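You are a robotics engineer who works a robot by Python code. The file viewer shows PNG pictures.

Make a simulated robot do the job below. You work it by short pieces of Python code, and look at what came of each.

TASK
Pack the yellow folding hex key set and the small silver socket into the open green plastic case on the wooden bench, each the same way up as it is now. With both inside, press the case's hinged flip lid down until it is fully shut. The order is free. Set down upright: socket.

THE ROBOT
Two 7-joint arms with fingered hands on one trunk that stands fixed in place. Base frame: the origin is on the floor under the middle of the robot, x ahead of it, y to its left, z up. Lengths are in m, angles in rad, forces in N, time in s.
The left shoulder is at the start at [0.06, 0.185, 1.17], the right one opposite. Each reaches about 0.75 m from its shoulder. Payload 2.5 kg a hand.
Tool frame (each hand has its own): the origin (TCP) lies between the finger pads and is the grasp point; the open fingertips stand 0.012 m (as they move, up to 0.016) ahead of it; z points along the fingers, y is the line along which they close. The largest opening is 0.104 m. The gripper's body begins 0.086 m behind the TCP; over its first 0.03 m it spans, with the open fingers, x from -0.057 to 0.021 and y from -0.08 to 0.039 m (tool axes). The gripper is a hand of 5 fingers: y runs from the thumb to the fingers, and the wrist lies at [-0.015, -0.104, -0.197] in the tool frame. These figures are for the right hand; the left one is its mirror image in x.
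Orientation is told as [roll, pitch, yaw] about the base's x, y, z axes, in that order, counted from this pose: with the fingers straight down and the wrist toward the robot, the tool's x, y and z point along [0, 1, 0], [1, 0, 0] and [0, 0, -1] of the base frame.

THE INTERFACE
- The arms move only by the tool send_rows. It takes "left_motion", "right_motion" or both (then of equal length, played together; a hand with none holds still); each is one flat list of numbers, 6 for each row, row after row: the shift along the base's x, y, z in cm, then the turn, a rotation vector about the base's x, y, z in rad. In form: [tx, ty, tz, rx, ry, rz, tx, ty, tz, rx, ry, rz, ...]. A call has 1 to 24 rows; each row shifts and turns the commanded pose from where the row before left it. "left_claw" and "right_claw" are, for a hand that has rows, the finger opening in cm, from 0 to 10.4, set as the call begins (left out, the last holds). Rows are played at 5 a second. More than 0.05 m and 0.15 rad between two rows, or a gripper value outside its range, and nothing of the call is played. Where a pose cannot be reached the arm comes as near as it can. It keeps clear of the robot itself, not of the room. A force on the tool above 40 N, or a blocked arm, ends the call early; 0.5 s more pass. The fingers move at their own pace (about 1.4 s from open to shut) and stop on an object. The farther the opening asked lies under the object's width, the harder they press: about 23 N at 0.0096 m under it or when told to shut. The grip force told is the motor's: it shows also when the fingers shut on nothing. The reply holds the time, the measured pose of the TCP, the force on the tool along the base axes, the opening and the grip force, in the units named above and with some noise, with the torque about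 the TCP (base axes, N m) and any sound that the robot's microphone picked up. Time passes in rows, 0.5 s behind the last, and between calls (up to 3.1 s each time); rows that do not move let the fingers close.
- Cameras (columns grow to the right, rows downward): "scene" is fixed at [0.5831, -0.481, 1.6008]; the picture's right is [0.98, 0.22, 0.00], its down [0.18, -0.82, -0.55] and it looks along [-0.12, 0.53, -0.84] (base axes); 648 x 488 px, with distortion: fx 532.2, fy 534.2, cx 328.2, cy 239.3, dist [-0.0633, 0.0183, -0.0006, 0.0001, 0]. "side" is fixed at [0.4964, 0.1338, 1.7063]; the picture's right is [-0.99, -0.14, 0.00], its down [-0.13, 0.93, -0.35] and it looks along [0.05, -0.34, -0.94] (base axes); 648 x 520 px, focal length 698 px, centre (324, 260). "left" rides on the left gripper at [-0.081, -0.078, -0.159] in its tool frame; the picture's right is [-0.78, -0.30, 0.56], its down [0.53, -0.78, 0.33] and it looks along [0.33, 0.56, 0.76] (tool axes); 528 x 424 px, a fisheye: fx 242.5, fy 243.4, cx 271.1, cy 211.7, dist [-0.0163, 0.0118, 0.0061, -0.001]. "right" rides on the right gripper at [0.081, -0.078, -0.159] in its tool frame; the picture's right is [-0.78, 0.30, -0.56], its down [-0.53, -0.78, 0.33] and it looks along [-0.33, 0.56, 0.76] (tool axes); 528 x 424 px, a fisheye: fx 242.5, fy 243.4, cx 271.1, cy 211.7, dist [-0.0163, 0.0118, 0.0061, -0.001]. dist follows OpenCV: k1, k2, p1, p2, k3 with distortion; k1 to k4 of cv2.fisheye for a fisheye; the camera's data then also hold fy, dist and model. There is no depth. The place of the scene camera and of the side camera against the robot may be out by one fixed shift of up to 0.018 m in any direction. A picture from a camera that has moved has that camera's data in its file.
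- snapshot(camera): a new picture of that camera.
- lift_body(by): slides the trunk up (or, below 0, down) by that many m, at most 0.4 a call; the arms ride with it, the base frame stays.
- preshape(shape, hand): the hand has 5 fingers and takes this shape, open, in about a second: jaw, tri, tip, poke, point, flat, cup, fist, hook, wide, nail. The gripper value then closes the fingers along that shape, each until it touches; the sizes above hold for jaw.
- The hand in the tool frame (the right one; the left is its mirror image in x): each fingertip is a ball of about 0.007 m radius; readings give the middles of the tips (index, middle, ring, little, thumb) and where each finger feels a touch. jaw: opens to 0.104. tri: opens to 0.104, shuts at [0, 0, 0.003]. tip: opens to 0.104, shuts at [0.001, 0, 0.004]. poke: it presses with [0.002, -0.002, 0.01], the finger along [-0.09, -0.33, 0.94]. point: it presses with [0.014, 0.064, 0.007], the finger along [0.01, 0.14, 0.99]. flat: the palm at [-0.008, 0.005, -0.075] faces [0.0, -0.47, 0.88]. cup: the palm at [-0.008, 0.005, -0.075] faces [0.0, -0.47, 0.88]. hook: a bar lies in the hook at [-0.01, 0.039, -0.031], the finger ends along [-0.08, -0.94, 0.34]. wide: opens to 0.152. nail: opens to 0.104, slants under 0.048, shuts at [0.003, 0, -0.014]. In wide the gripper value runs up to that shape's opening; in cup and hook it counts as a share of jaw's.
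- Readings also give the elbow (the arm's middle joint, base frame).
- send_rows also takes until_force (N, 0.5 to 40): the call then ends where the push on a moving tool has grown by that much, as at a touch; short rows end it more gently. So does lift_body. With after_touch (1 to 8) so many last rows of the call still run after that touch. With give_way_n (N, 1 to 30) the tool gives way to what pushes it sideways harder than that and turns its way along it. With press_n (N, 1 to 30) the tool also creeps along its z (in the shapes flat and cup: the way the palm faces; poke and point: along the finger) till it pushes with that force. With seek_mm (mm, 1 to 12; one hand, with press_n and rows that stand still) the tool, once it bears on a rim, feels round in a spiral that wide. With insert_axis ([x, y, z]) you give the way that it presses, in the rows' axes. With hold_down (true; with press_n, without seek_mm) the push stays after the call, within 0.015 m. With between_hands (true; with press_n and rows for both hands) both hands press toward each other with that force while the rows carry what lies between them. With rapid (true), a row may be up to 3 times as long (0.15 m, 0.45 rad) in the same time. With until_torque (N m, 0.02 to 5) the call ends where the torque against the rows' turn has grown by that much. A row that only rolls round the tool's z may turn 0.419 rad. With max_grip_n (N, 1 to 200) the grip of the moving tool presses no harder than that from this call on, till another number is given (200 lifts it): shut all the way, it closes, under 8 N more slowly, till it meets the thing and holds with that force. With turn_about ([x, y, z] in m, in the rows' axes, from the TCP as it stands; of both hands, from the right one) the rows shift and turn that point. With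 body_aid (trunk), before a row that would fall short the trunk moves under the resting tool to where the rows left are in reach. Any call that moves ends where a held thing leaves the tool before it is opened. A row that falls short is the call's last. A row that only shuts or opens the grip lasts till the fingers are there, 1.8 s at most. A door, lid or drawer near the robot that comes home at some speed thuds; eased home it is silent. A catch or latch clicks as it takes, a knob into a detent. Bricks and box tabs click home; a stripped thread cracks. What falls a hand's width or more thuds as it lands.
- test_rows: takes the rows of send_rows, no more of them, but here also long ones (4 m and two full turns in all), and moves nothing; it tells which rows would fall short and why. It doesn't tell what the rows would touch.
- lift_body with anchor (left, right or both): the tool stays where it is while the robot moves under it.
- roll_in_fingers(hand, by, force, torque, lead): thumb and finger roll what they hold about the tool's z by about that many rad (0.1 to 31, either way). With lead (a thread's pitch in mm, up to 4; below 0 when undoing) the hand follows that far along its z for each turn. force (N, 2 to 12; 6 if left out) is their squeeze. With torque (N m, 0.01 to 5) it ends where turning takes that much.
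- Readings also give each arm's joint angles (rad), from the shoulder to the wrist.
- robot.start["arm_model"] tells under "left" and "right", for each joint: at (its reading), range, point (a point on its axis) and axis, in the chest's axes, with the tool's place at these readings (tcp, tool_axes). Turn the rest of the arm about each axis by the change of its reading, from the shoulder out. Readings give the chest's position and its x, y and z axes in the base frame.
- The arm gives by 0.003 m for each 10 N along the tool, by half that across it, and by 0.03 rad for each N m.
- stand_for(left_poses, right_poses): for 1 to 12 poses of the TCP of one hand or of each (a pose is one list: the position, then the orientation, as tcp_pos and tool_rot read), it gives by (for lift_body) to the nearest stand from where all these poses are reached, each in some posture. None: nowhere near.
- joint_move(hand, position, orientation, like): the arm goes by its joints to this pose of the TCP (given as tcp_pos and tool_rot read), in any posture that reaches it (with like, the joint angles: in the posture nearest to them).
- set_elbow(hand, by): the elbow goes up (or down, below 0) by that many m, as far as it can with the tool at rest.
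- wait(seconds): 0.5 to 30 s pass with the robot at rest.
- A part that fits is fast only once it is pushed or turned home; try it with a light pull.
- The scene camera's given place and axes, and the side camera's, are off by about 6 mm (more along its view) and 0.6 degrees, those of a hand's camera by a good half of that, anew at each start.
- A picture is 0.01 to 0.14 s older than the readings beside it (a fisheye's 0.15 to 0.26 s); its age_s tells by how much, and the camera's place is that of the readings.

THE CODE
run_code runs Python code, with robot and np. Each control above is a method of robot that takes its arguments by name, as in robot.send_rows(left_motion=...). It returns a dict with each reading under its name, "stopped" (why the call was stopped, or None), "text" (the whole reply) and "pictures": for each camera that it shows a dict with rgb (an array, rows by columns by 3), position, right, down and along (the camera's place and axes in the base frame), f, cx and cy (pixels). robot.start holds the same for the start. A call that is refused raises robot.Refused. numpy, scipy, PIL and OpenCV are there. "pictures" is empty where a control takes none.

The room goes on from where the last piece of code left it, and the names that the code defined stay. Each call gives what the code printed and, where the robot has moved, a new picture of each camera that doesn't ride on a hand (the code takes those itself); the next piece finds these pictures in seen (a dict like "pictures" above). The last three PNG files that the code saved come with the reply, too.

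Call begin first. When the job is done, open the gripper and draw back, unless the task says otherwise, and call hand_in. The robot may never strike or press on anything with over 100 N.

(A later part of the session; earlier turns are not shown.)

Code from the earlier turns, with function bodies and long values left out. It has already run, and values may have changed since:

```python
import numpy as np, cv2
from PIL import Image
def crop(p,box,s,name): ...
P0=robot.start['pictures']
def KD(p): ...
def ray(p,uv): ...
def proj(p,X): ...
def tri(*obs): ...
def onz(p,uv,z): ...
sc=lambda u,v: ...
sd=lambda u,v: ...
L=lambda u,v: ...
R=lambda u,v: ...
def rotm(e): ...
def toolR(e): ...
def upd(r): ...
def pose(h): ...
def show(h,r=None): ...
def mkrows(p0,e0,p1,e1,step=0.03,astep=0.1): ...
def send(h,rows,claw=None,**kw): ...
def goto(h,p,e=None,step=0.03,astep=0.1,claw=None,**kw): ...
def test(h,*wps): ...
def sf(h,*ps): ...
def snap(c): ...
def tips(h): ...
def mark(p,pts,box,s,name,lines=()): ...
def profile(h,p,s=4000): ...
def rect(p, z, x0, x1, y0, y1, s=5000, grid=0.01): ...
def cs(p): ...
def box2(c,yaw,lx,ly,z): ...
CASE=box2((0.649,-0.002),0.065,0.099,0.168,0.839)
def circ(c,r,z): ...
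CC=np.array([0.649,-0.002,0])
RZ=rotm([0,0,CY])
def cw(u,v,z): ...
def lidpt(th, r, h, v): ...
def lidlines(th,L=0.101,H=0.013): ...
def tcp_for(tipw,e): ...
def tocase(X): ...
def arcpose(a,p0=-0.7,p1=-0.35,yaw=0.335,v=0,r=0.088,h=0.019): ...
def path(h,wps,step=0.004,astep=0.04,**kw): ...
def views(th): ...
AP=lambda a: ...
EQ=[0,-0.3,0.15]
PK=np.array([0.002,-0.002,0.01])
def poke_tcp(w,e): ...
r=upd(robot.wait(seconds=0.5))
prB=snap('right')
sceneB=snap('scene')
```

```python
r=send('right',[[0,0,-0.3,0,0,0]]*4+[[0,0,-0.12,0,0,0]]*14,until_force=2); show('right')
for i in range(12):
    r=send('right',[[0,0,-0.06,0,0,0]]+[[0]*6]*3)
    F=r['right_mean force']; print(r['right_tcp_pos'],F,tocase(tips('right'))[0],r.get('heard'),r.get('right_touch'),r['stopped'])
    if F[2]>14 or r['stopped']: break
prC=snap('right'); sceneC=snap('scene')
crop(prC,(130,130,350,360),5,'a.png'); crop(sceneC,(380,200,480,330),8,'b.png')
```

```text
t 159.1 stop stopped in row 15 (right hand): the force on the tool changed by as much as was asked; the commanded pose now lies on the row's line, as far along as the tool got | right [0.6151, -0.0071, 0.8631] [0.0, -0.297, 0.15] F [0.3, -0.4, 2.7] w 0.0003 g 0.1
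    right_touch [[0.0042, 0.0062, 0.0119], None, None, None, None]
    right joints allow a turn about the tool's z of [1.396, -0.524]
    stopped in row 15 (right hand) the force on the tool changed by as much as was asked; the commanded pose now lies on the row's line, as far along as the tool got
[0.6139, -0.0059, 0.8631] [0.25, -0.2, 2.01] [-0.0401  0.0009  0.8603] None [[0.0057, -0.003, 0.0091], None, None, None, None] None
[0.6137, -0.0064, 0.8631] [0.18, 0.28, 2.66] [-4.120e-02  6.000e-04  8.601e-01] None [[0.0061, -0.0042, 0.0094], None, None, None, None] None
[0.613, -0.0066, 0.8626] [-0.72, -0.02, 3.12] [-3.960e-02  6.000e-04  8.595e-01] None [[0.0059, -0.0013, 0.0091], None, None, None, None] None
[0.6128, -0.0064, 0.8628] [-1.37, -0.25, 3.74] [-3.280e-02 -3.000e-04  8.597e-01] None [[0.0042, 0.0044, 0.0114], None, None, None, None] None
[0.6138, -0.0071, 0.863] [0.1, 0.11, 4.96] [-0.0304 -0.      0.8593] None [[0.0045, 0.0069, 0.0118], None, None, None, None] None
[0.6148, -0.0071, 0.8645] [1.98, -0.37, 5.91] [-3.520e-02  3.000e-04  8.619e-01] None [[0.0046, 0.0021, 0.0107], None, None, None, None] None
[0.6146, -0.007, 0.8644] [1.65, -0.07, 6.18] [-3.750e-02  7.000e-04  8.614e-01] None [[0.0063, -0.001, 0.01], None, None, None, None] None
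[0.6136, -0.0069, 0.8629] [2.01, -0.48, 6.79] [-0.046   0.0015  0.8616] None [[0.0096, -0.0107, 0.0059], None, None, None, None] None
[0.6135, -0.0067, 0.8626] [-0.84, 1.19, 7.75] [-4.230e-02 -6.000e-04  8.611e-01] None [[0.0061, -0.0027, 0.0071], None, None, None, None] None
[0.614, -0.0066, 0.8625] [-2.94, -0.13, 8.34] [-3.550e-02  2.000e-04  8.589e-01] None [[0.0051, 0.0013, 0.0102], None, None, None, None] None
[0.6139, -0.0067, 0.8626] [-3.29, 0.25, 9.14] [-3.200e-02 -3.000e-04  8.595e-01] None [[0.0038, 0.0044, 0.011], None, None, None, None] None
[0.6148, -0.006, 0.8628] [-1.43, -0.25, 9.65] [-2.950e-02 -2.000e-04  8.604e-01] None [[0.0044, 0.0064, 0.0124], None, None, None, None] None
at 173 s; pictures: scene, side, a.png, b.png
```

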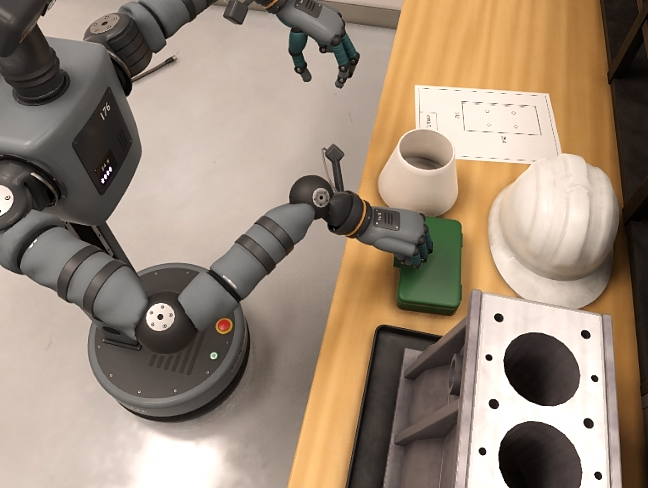

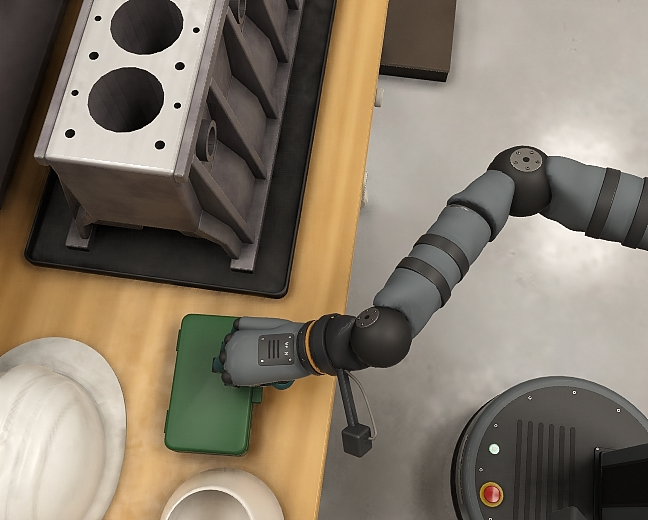

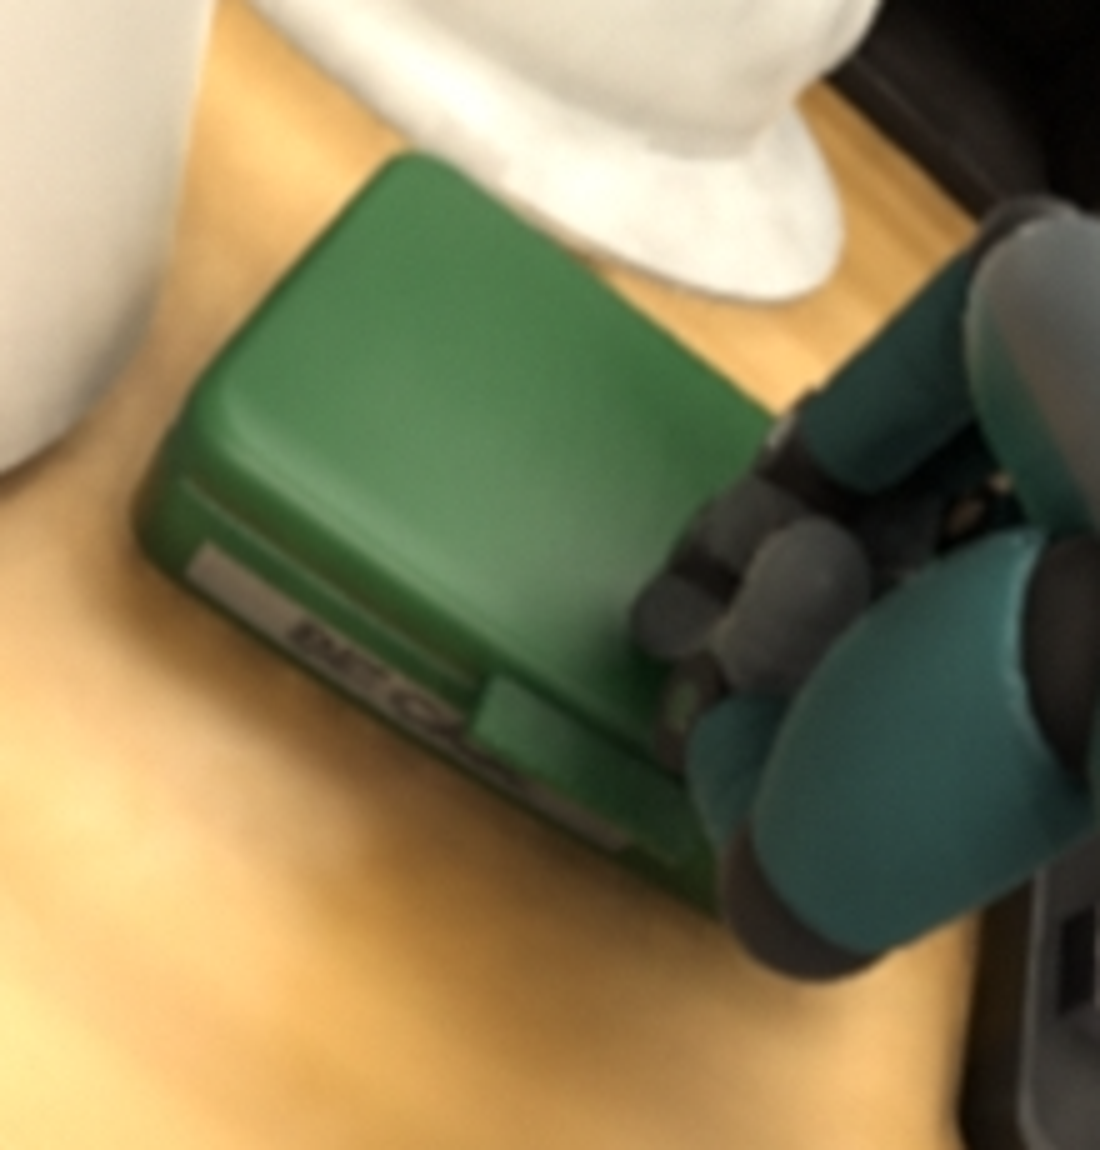

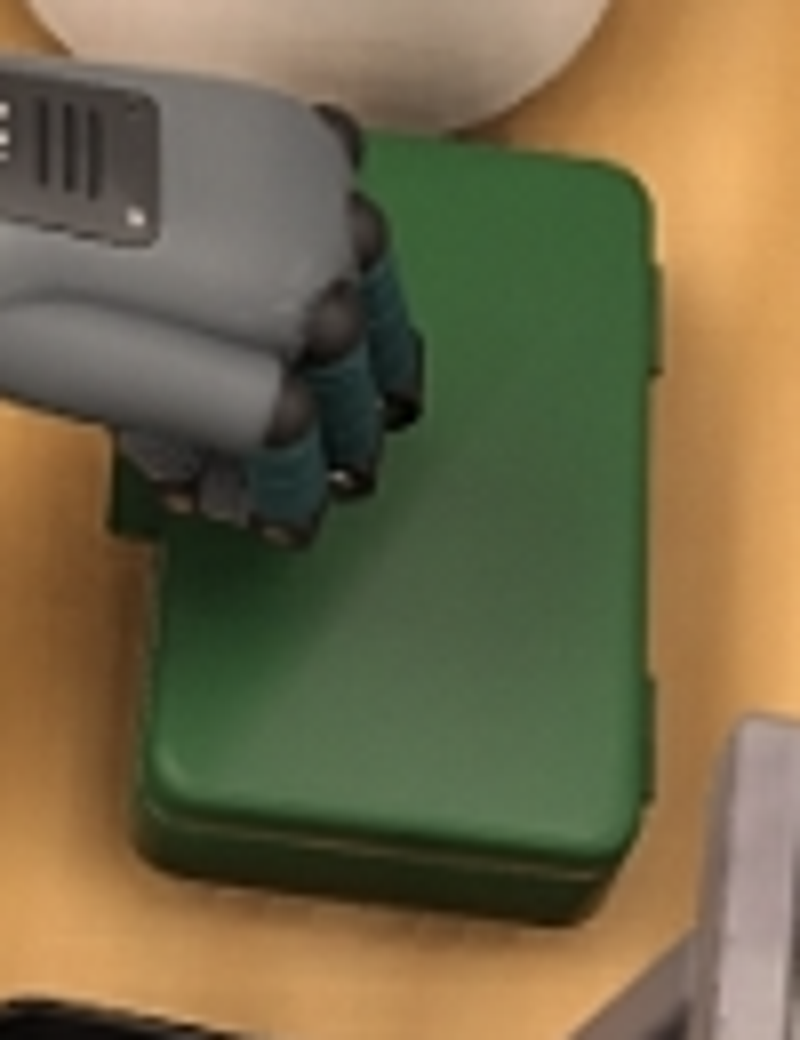

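```python
r=send('right',[[0,0,0.25,0,0,0]]*8); show('right')
def probe(u,v):
    goto('right',poke_tcp(cw(u,v,0.866),EQ),EQ,step=0.012)
    r=send('right',[[0,0,-0.2,0,0,0]]*3+[[0,0,-0.06,0,0,0]]*20,until_force=1.8)
    r=upd(robot.wait(seconds=0.5)); p,e=pose('right'); t=r.get('right_touch',[None])[0]
    print('PROBE',u,v,r['right_tcp_pos'],r['right_mean force'],tocase(tips('right'))[0],None if t is None else tocase(p+toolR(e)@np.array(t)))
    send('right',[[0,0,0.4,0,0,0]]*3)
probe(0.035,0); probe(-0.035,0)
```

```text
t 175.1 stop None | right [0.6129, -0.007, 0.8762] [0.0, -0.297, 0.15] F [0.5, 0.2, 0.0] w 0.0003 g 0.0
    right joints allow a turn about the tool's z of [1.396, -0.524]
t 176.9 stop None | right [0.6829, -0.0001, 0.8755] [-0.002, -0.302, 0.152] F [0.3, 0.6, 0.3] w 0.0003 g 0.1
    right joints allow a turn about the tool's z of [0.698, -0.349]
PROBE 0.035 0 [0.6843, -0.0023, 0.8637] [0.25, -0.19, 0.17] [3.730e-02 8.000e-04 8.608e-01] None
t 184.1 stop None | right [0.614, -0.0083, 0.8763] [-0.002, -0.302, 0.15] F [0.3, -0.5, 0.6] w 0.0003 g 0.0
    right joints allow a turn about the tool's z of [1.396, -0.524]
PROBE -0.035 0 [0.6125, -0.0067, 0.8643] [0.14, -0.21, 0.6] [-3.480e-02 -6.000e-04  8.613e-01] [[-0.0302  0.0021  0.8547]]
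at 190 s; pictures: scene, side
```

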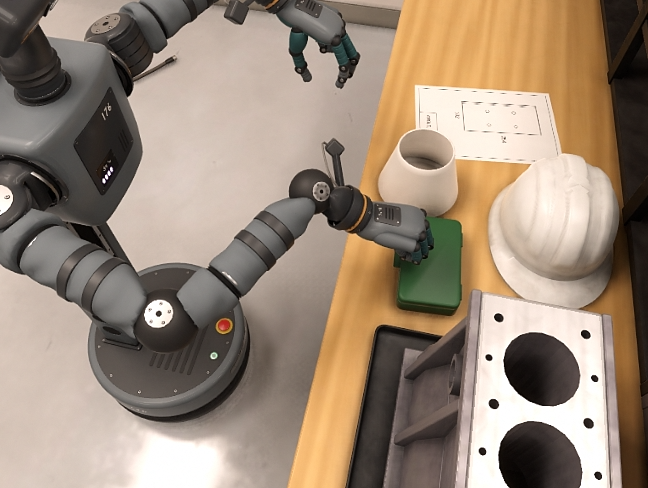

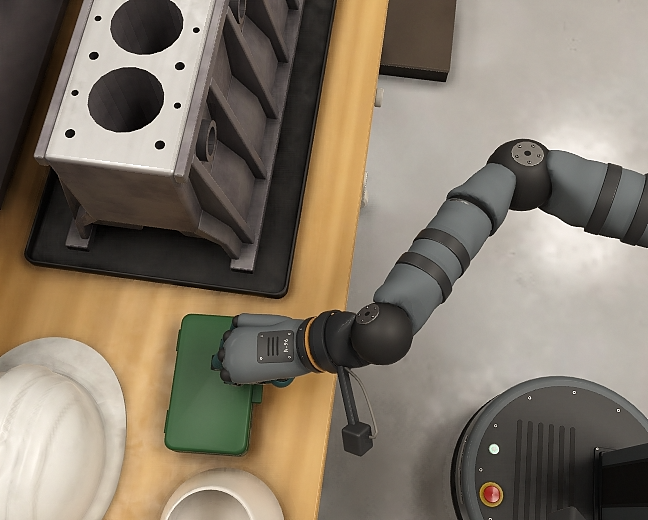

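```python
goto('right',[0.60,-0.02,0.95],[0,-0.25,0.15],step=0.015)
goto('right',[0.45,-0.27,1.03],[0,-0.1,0.1])
r=upd(robot.preshape(shape='jaw',hand='right'))
r=upd(robot.preshape(shape='fist',hand='left')); print(r['left_fingertips'])
test('left',([0.5,0.04,1.02],[0,-0.5,-0.1]),([0.60,0.02,0.99],[0,-1.0,-0.15]),([0.61,0.02,0.905],[0,-1.05,-0.15]))
```

```text
t 191.9 stop None | right [0.599, -0.0208, 0.95] [-0.002, -0.247, 0.152] F [0.5, -1.5, 0.1] w 0.0003 g 0.0
    right joints allow a turn about the tool's z of [1.396, -0.524]
t 194.6 stop None | right [0.4503, -0.2724, 1.0286] [0.006, -0.103, 0.093] F [0.5, -0.6, -0.5] w 0.0003 g 0.2
    right joints allow a turn about the tool's z of [2.269, -0.175]
[[-0.0048, -0.0059, -0.0557], [0.0087, -0.0077, -0.0553], [0.0249, -0.0104, -0.0618], [0.0365, -0.0112, -0.0622], [-0.0209, 0.0208, -0.0197]]
every row is in reach
left fingertips at the last pose, as now bent (base frame): [[0.558, 0.022, 0.928], [0.56, 0.036, 0.926], [0.557, 0.053, 0.927], [0.557, 0.065, 0.927], [0.6, 0.0, 0.934]]
at 197 s; pictures: scene, side
```

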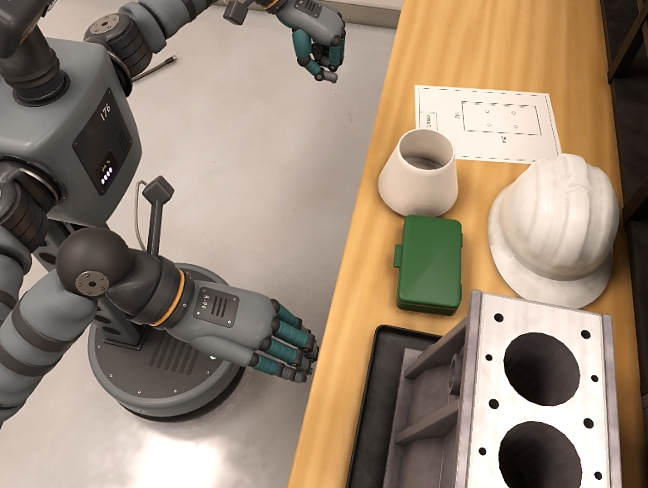

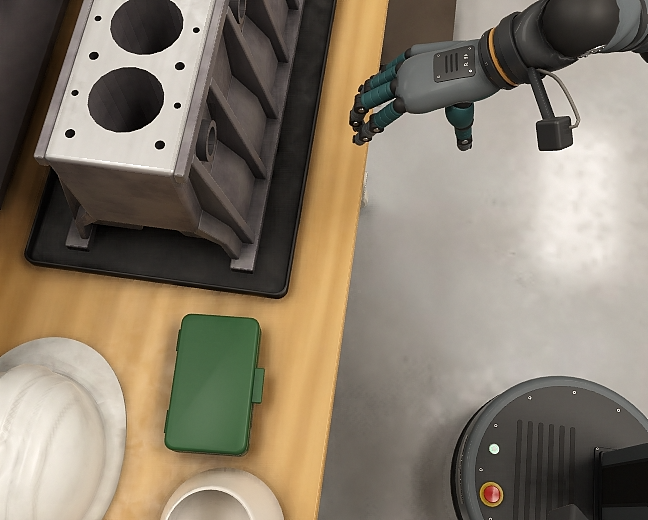

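```python
goto('left',[0.5,0.03,1.02],[0,-0.5,-0.1])
goto('left',[0.60,0.0,0.99],[0,-1.0,-0.15])
goto('left',[0.61,0.0,0.905],[0,-1.05,-0.15],step=0.005,until_force=4)
r=upd(robot.wait(seconds=0.5))
p=snap('left')
# rectify onto the case's front face
s=6000; vs=np.arange(0.1,-0.1,-1/s); zs=np.arange(0.87,0.80,-1/s); V,Z=np.meshgrid(vs,zs)
X=CC+np.c_[np.full(V.size,-0.0495),V.ravel(),np.zeros(V.size)]@RZ.T+np.c_[np.zeros((V.size,2)),Z.ravel()]
uv=proj(p,X).astype(np.float32); im=cv2.remap(p['rgb'],uv[:,0].reshape(V.shape),uv[:,1].reshape(V.shape),cv2.INTER_CUBIC)
Image.fromarray((255*(im/255.)**0.7).astype(np.uint8)).save('b.png')
Image.fromarray(p['rgb']).resize((1056,848),Image.BICUBIC).save('a.png')
```

```text
t 199.2 stop None | left [0.499, 0.0296, 1.0193] [0.002, -0.499, -0.104] F [0.9, 0.0, 0.1] w 0.0 g 0.2
    left joints allow a turn about the tool's z of [3.665, -1.92]
t 200.9 stop None | left [0.6011, -0.0011, 0.9909] [0.001, -1.0, -0.152] F [0.4, 0.5, 0.5] w 0.0 g 0.0
    left joints allow a turn about the tool's z of [3.665, -2.094]
t 205.1 stop None | left [0.6092, 0.0021, 0.9048] [-0.004, -1.053, -0.147] F [-0.6, 0.9, 0.6] w 0.0 g 0.1
    left joints allow a turn about the tool's z of [4.014, -2.443]
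at 206 s; pictures: scene, side, b.png, a.png
```

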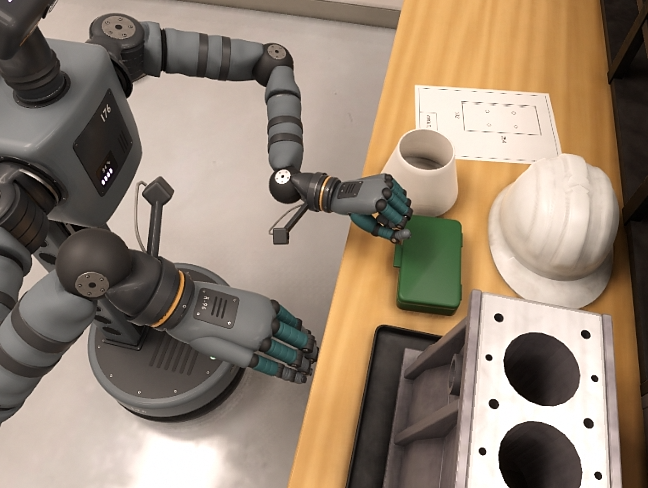

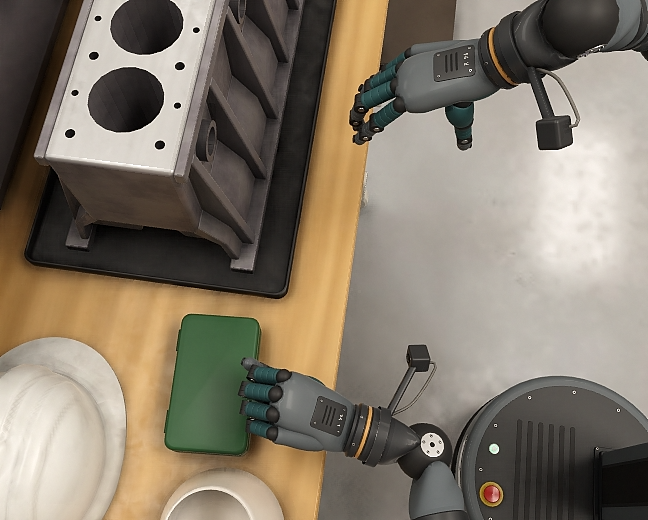

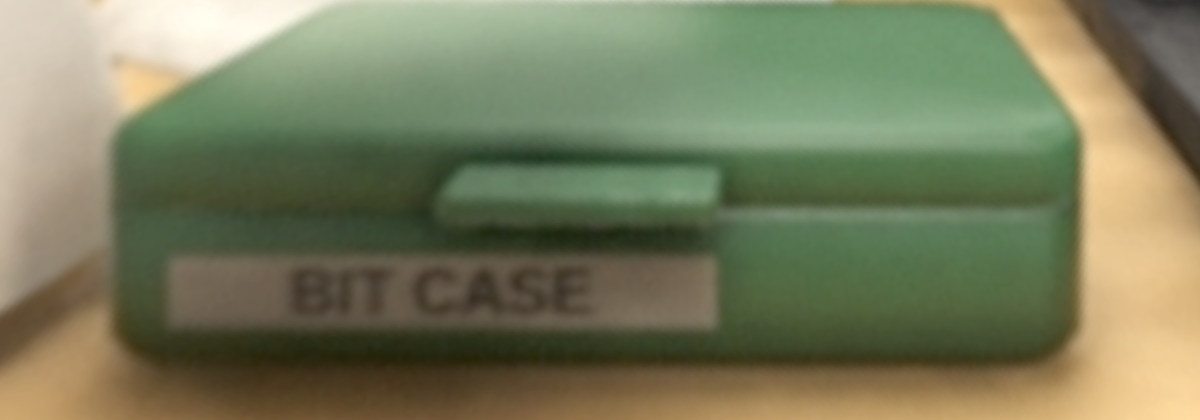

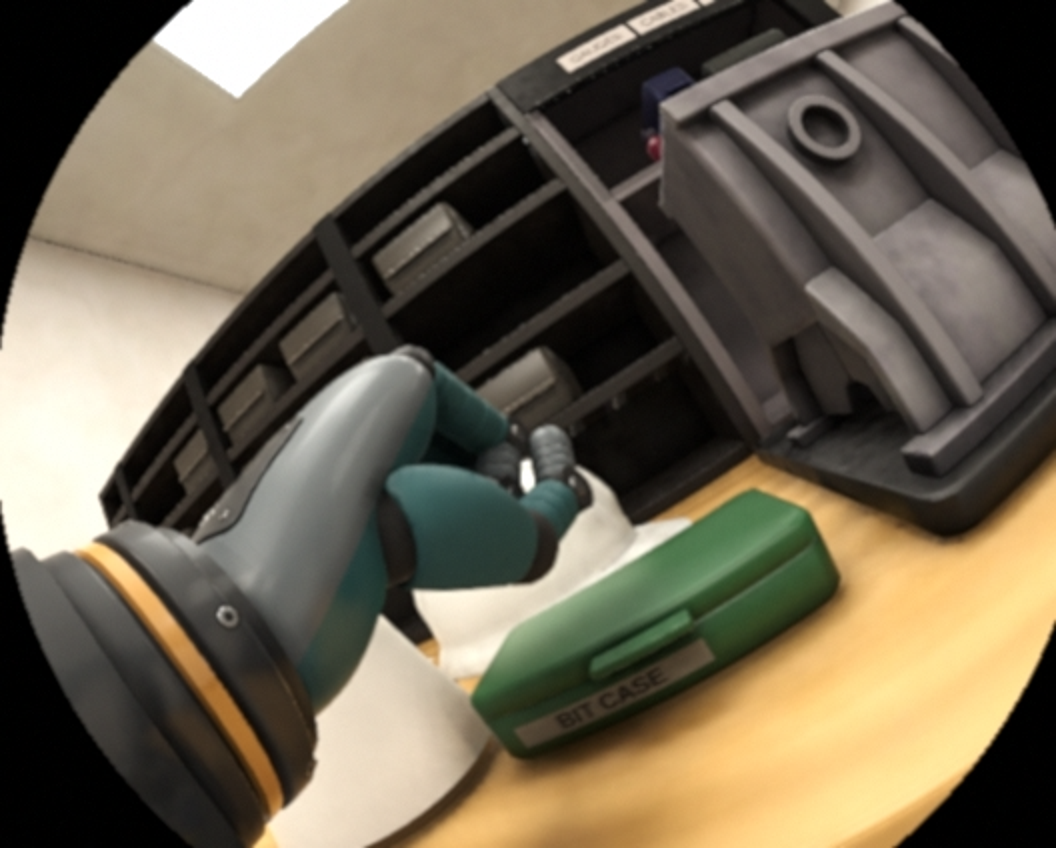

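```python
goto('left',[0.59,0.0,0.99],[0,-1.0,-0.15],step=0.02)
goto('left',[0.48,0.04,1.03],[0,-0.5,-0.1])
goto('left',[0.42,0.2,1.04],[0,-0.1,0])
r=upd(robot.preshape(shape='jaw',hand='left')); r=upd(robot.wait(seconds=1)); show('left'); show('right')
a=snap('scene')['rgb']; b=snap('side')['rgb']
Image.fromarray(((a.astype(int)+P0['scene']['rgb'])//2).astype(np.uint8)).resize((1296,976)).save('a.png')
Image.fromarray(((b.astype(int)+P0['side']['rgb'])//2).astype(np.uint8)).resize((1296,1040)).save('b.png')
```

```text
t 207.0 stop None | left [0.5888, 0.0013, 0.9887] [0.005, -0.997, -0.156] F [-0.1, 0.2, -0.7] w 0.0 g 0.1
    left joints allow a turn about the tool's z of [3.665, -1.745]
t 208.5 stop None | left [0.4824, 0.038, 1.0331] [-0.006, -0.506, -0.089] F [0.0, 0.7, -0.1] w 0.0 g 0.2
    left joints allow a turn about the tool's z of [3.84, -1.92]
t 210.7 stop None | left [0.4184, 0.2002, 1.0384] [0.0, -0.101, -0.006] F [0.4, 0.2, 0.0] w 0.0 g 0.1
    left joints allow a turn about the tool's z of [2.269, -2.269]
t 212.8 stop None | left [0.4184, 0.2001, 1.0382] [0.001, -0.101, -0.005] F [0.2, 0.6, -0.3] w 0.1033 g 0.0
    left_mean force [-0.07, 0.0, -0.06]
    right_mean force [0.24, 0.33, 0.09]
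t 212.8 stop None | right [0.4507, -0.2724, 1.0292] [0.007, -0.103, 0.092] F [-0.2, 0.1, 0.3] w 0.1012 g 0.2
    left_mean force [-0.07, 0.0, -0.06]
    right_mean force [0.24, 0.33, 0.09]
at 213 s; pictures: scene, side, a.png, b.png
```

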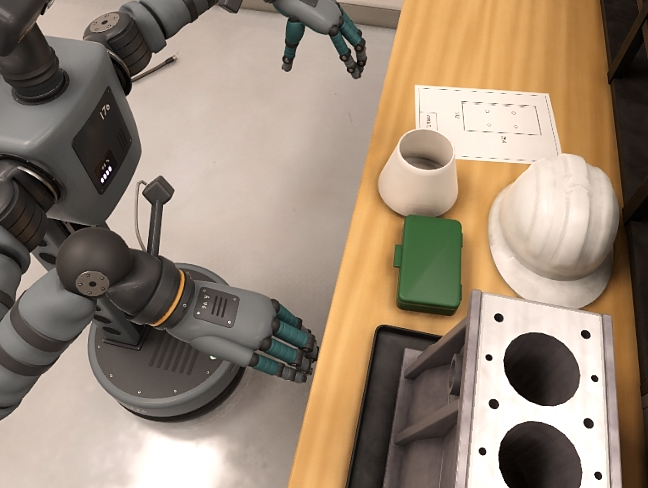

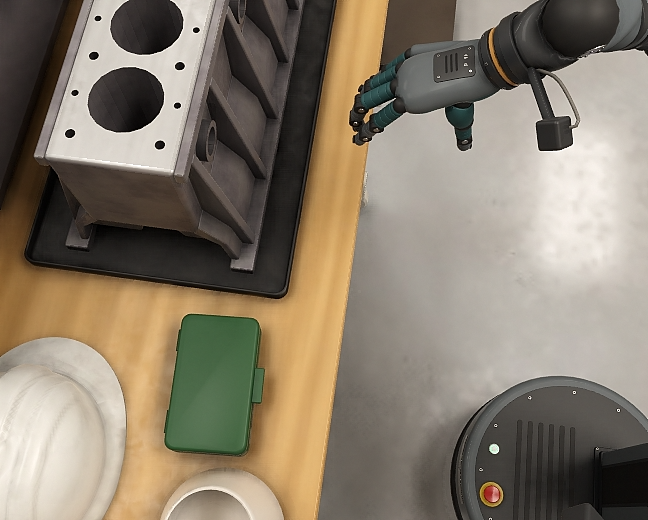

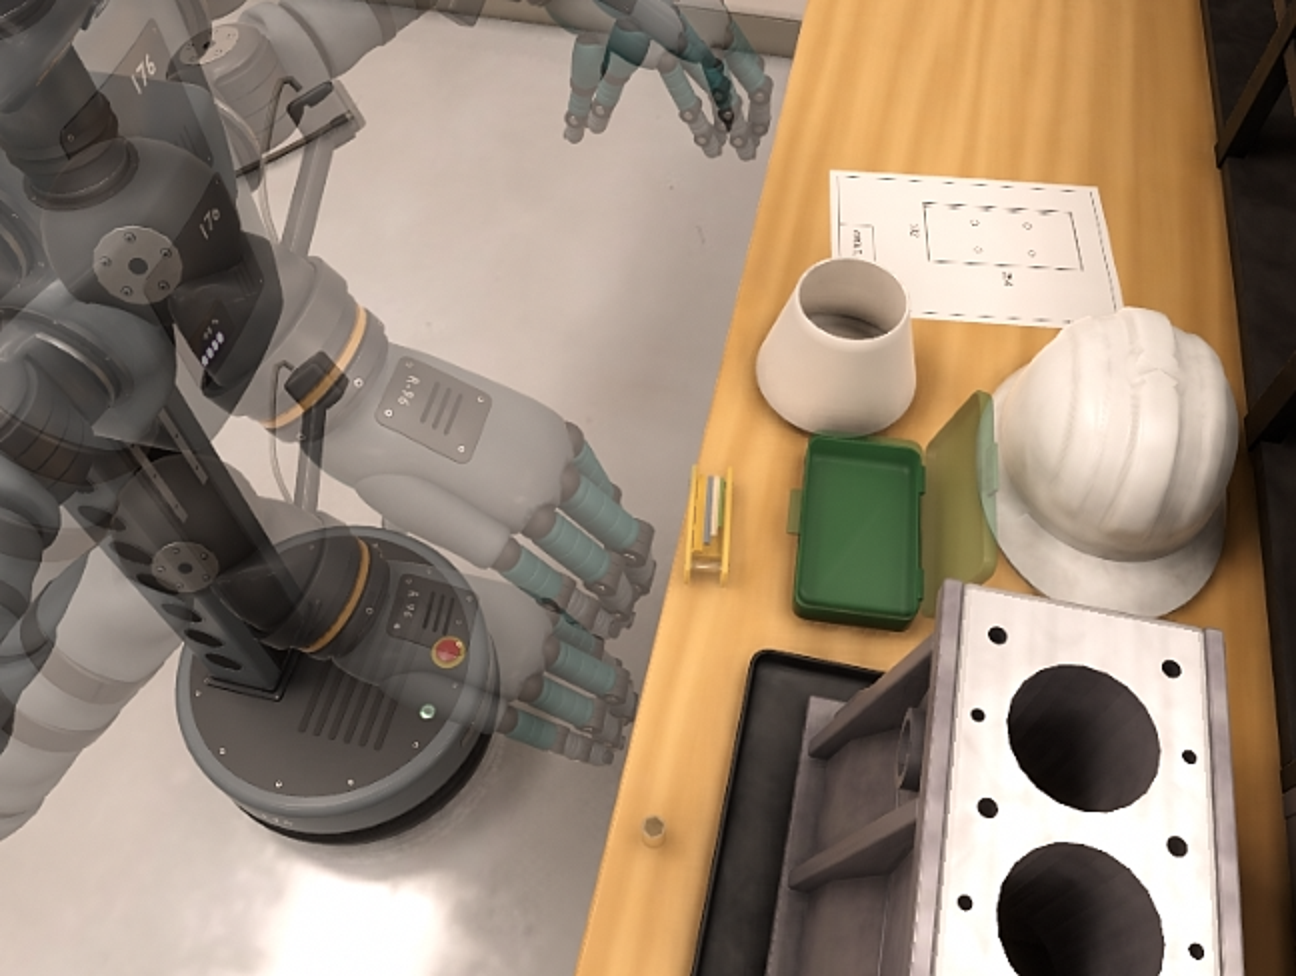

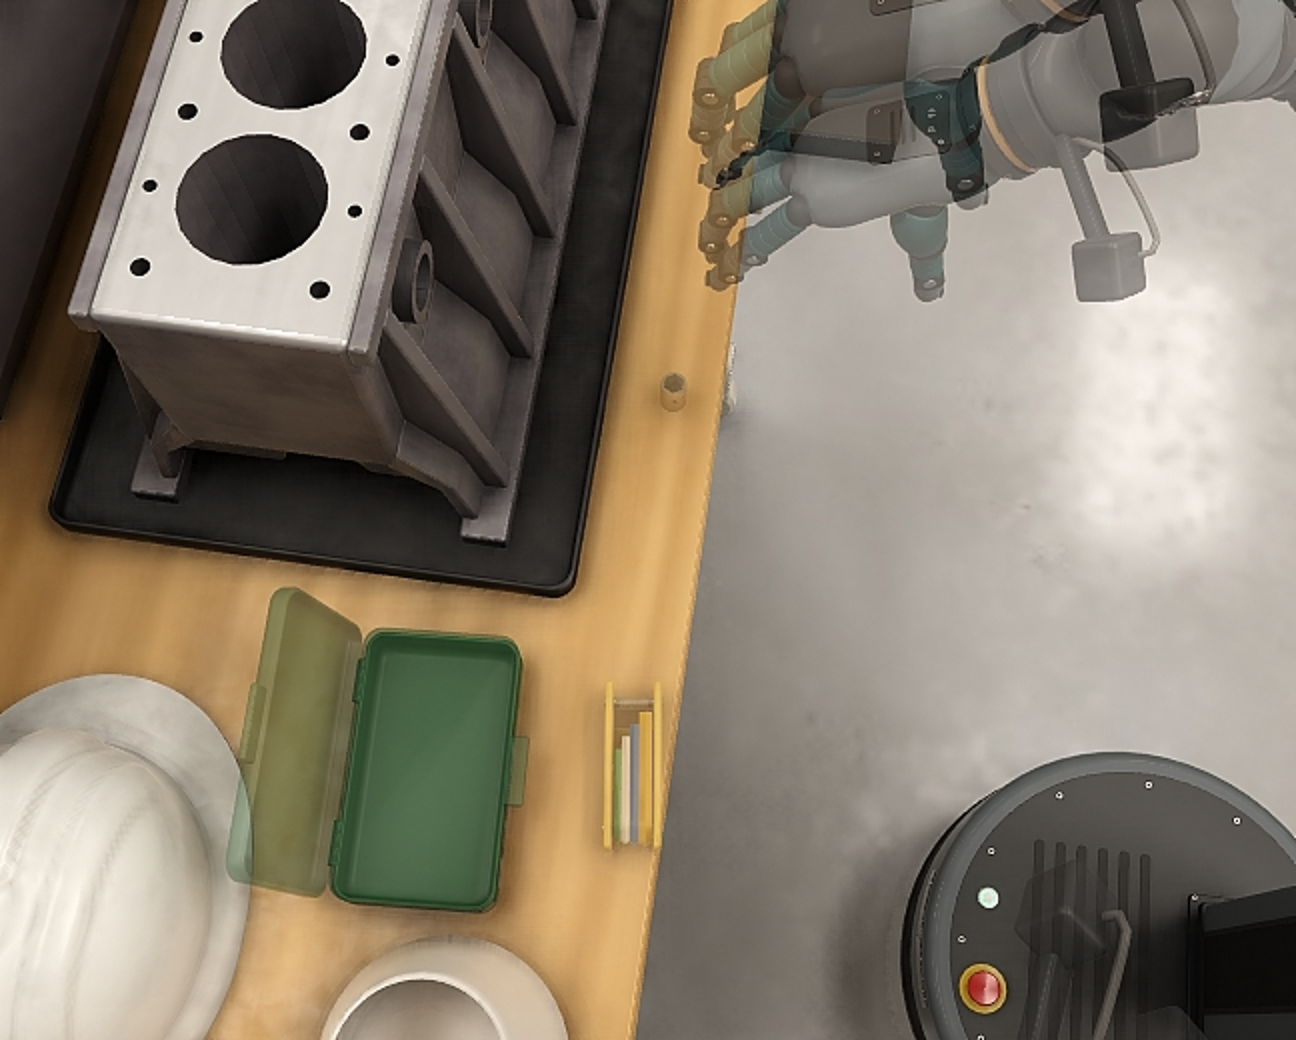

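Request:
hand_in()

```text
Handed in.
```

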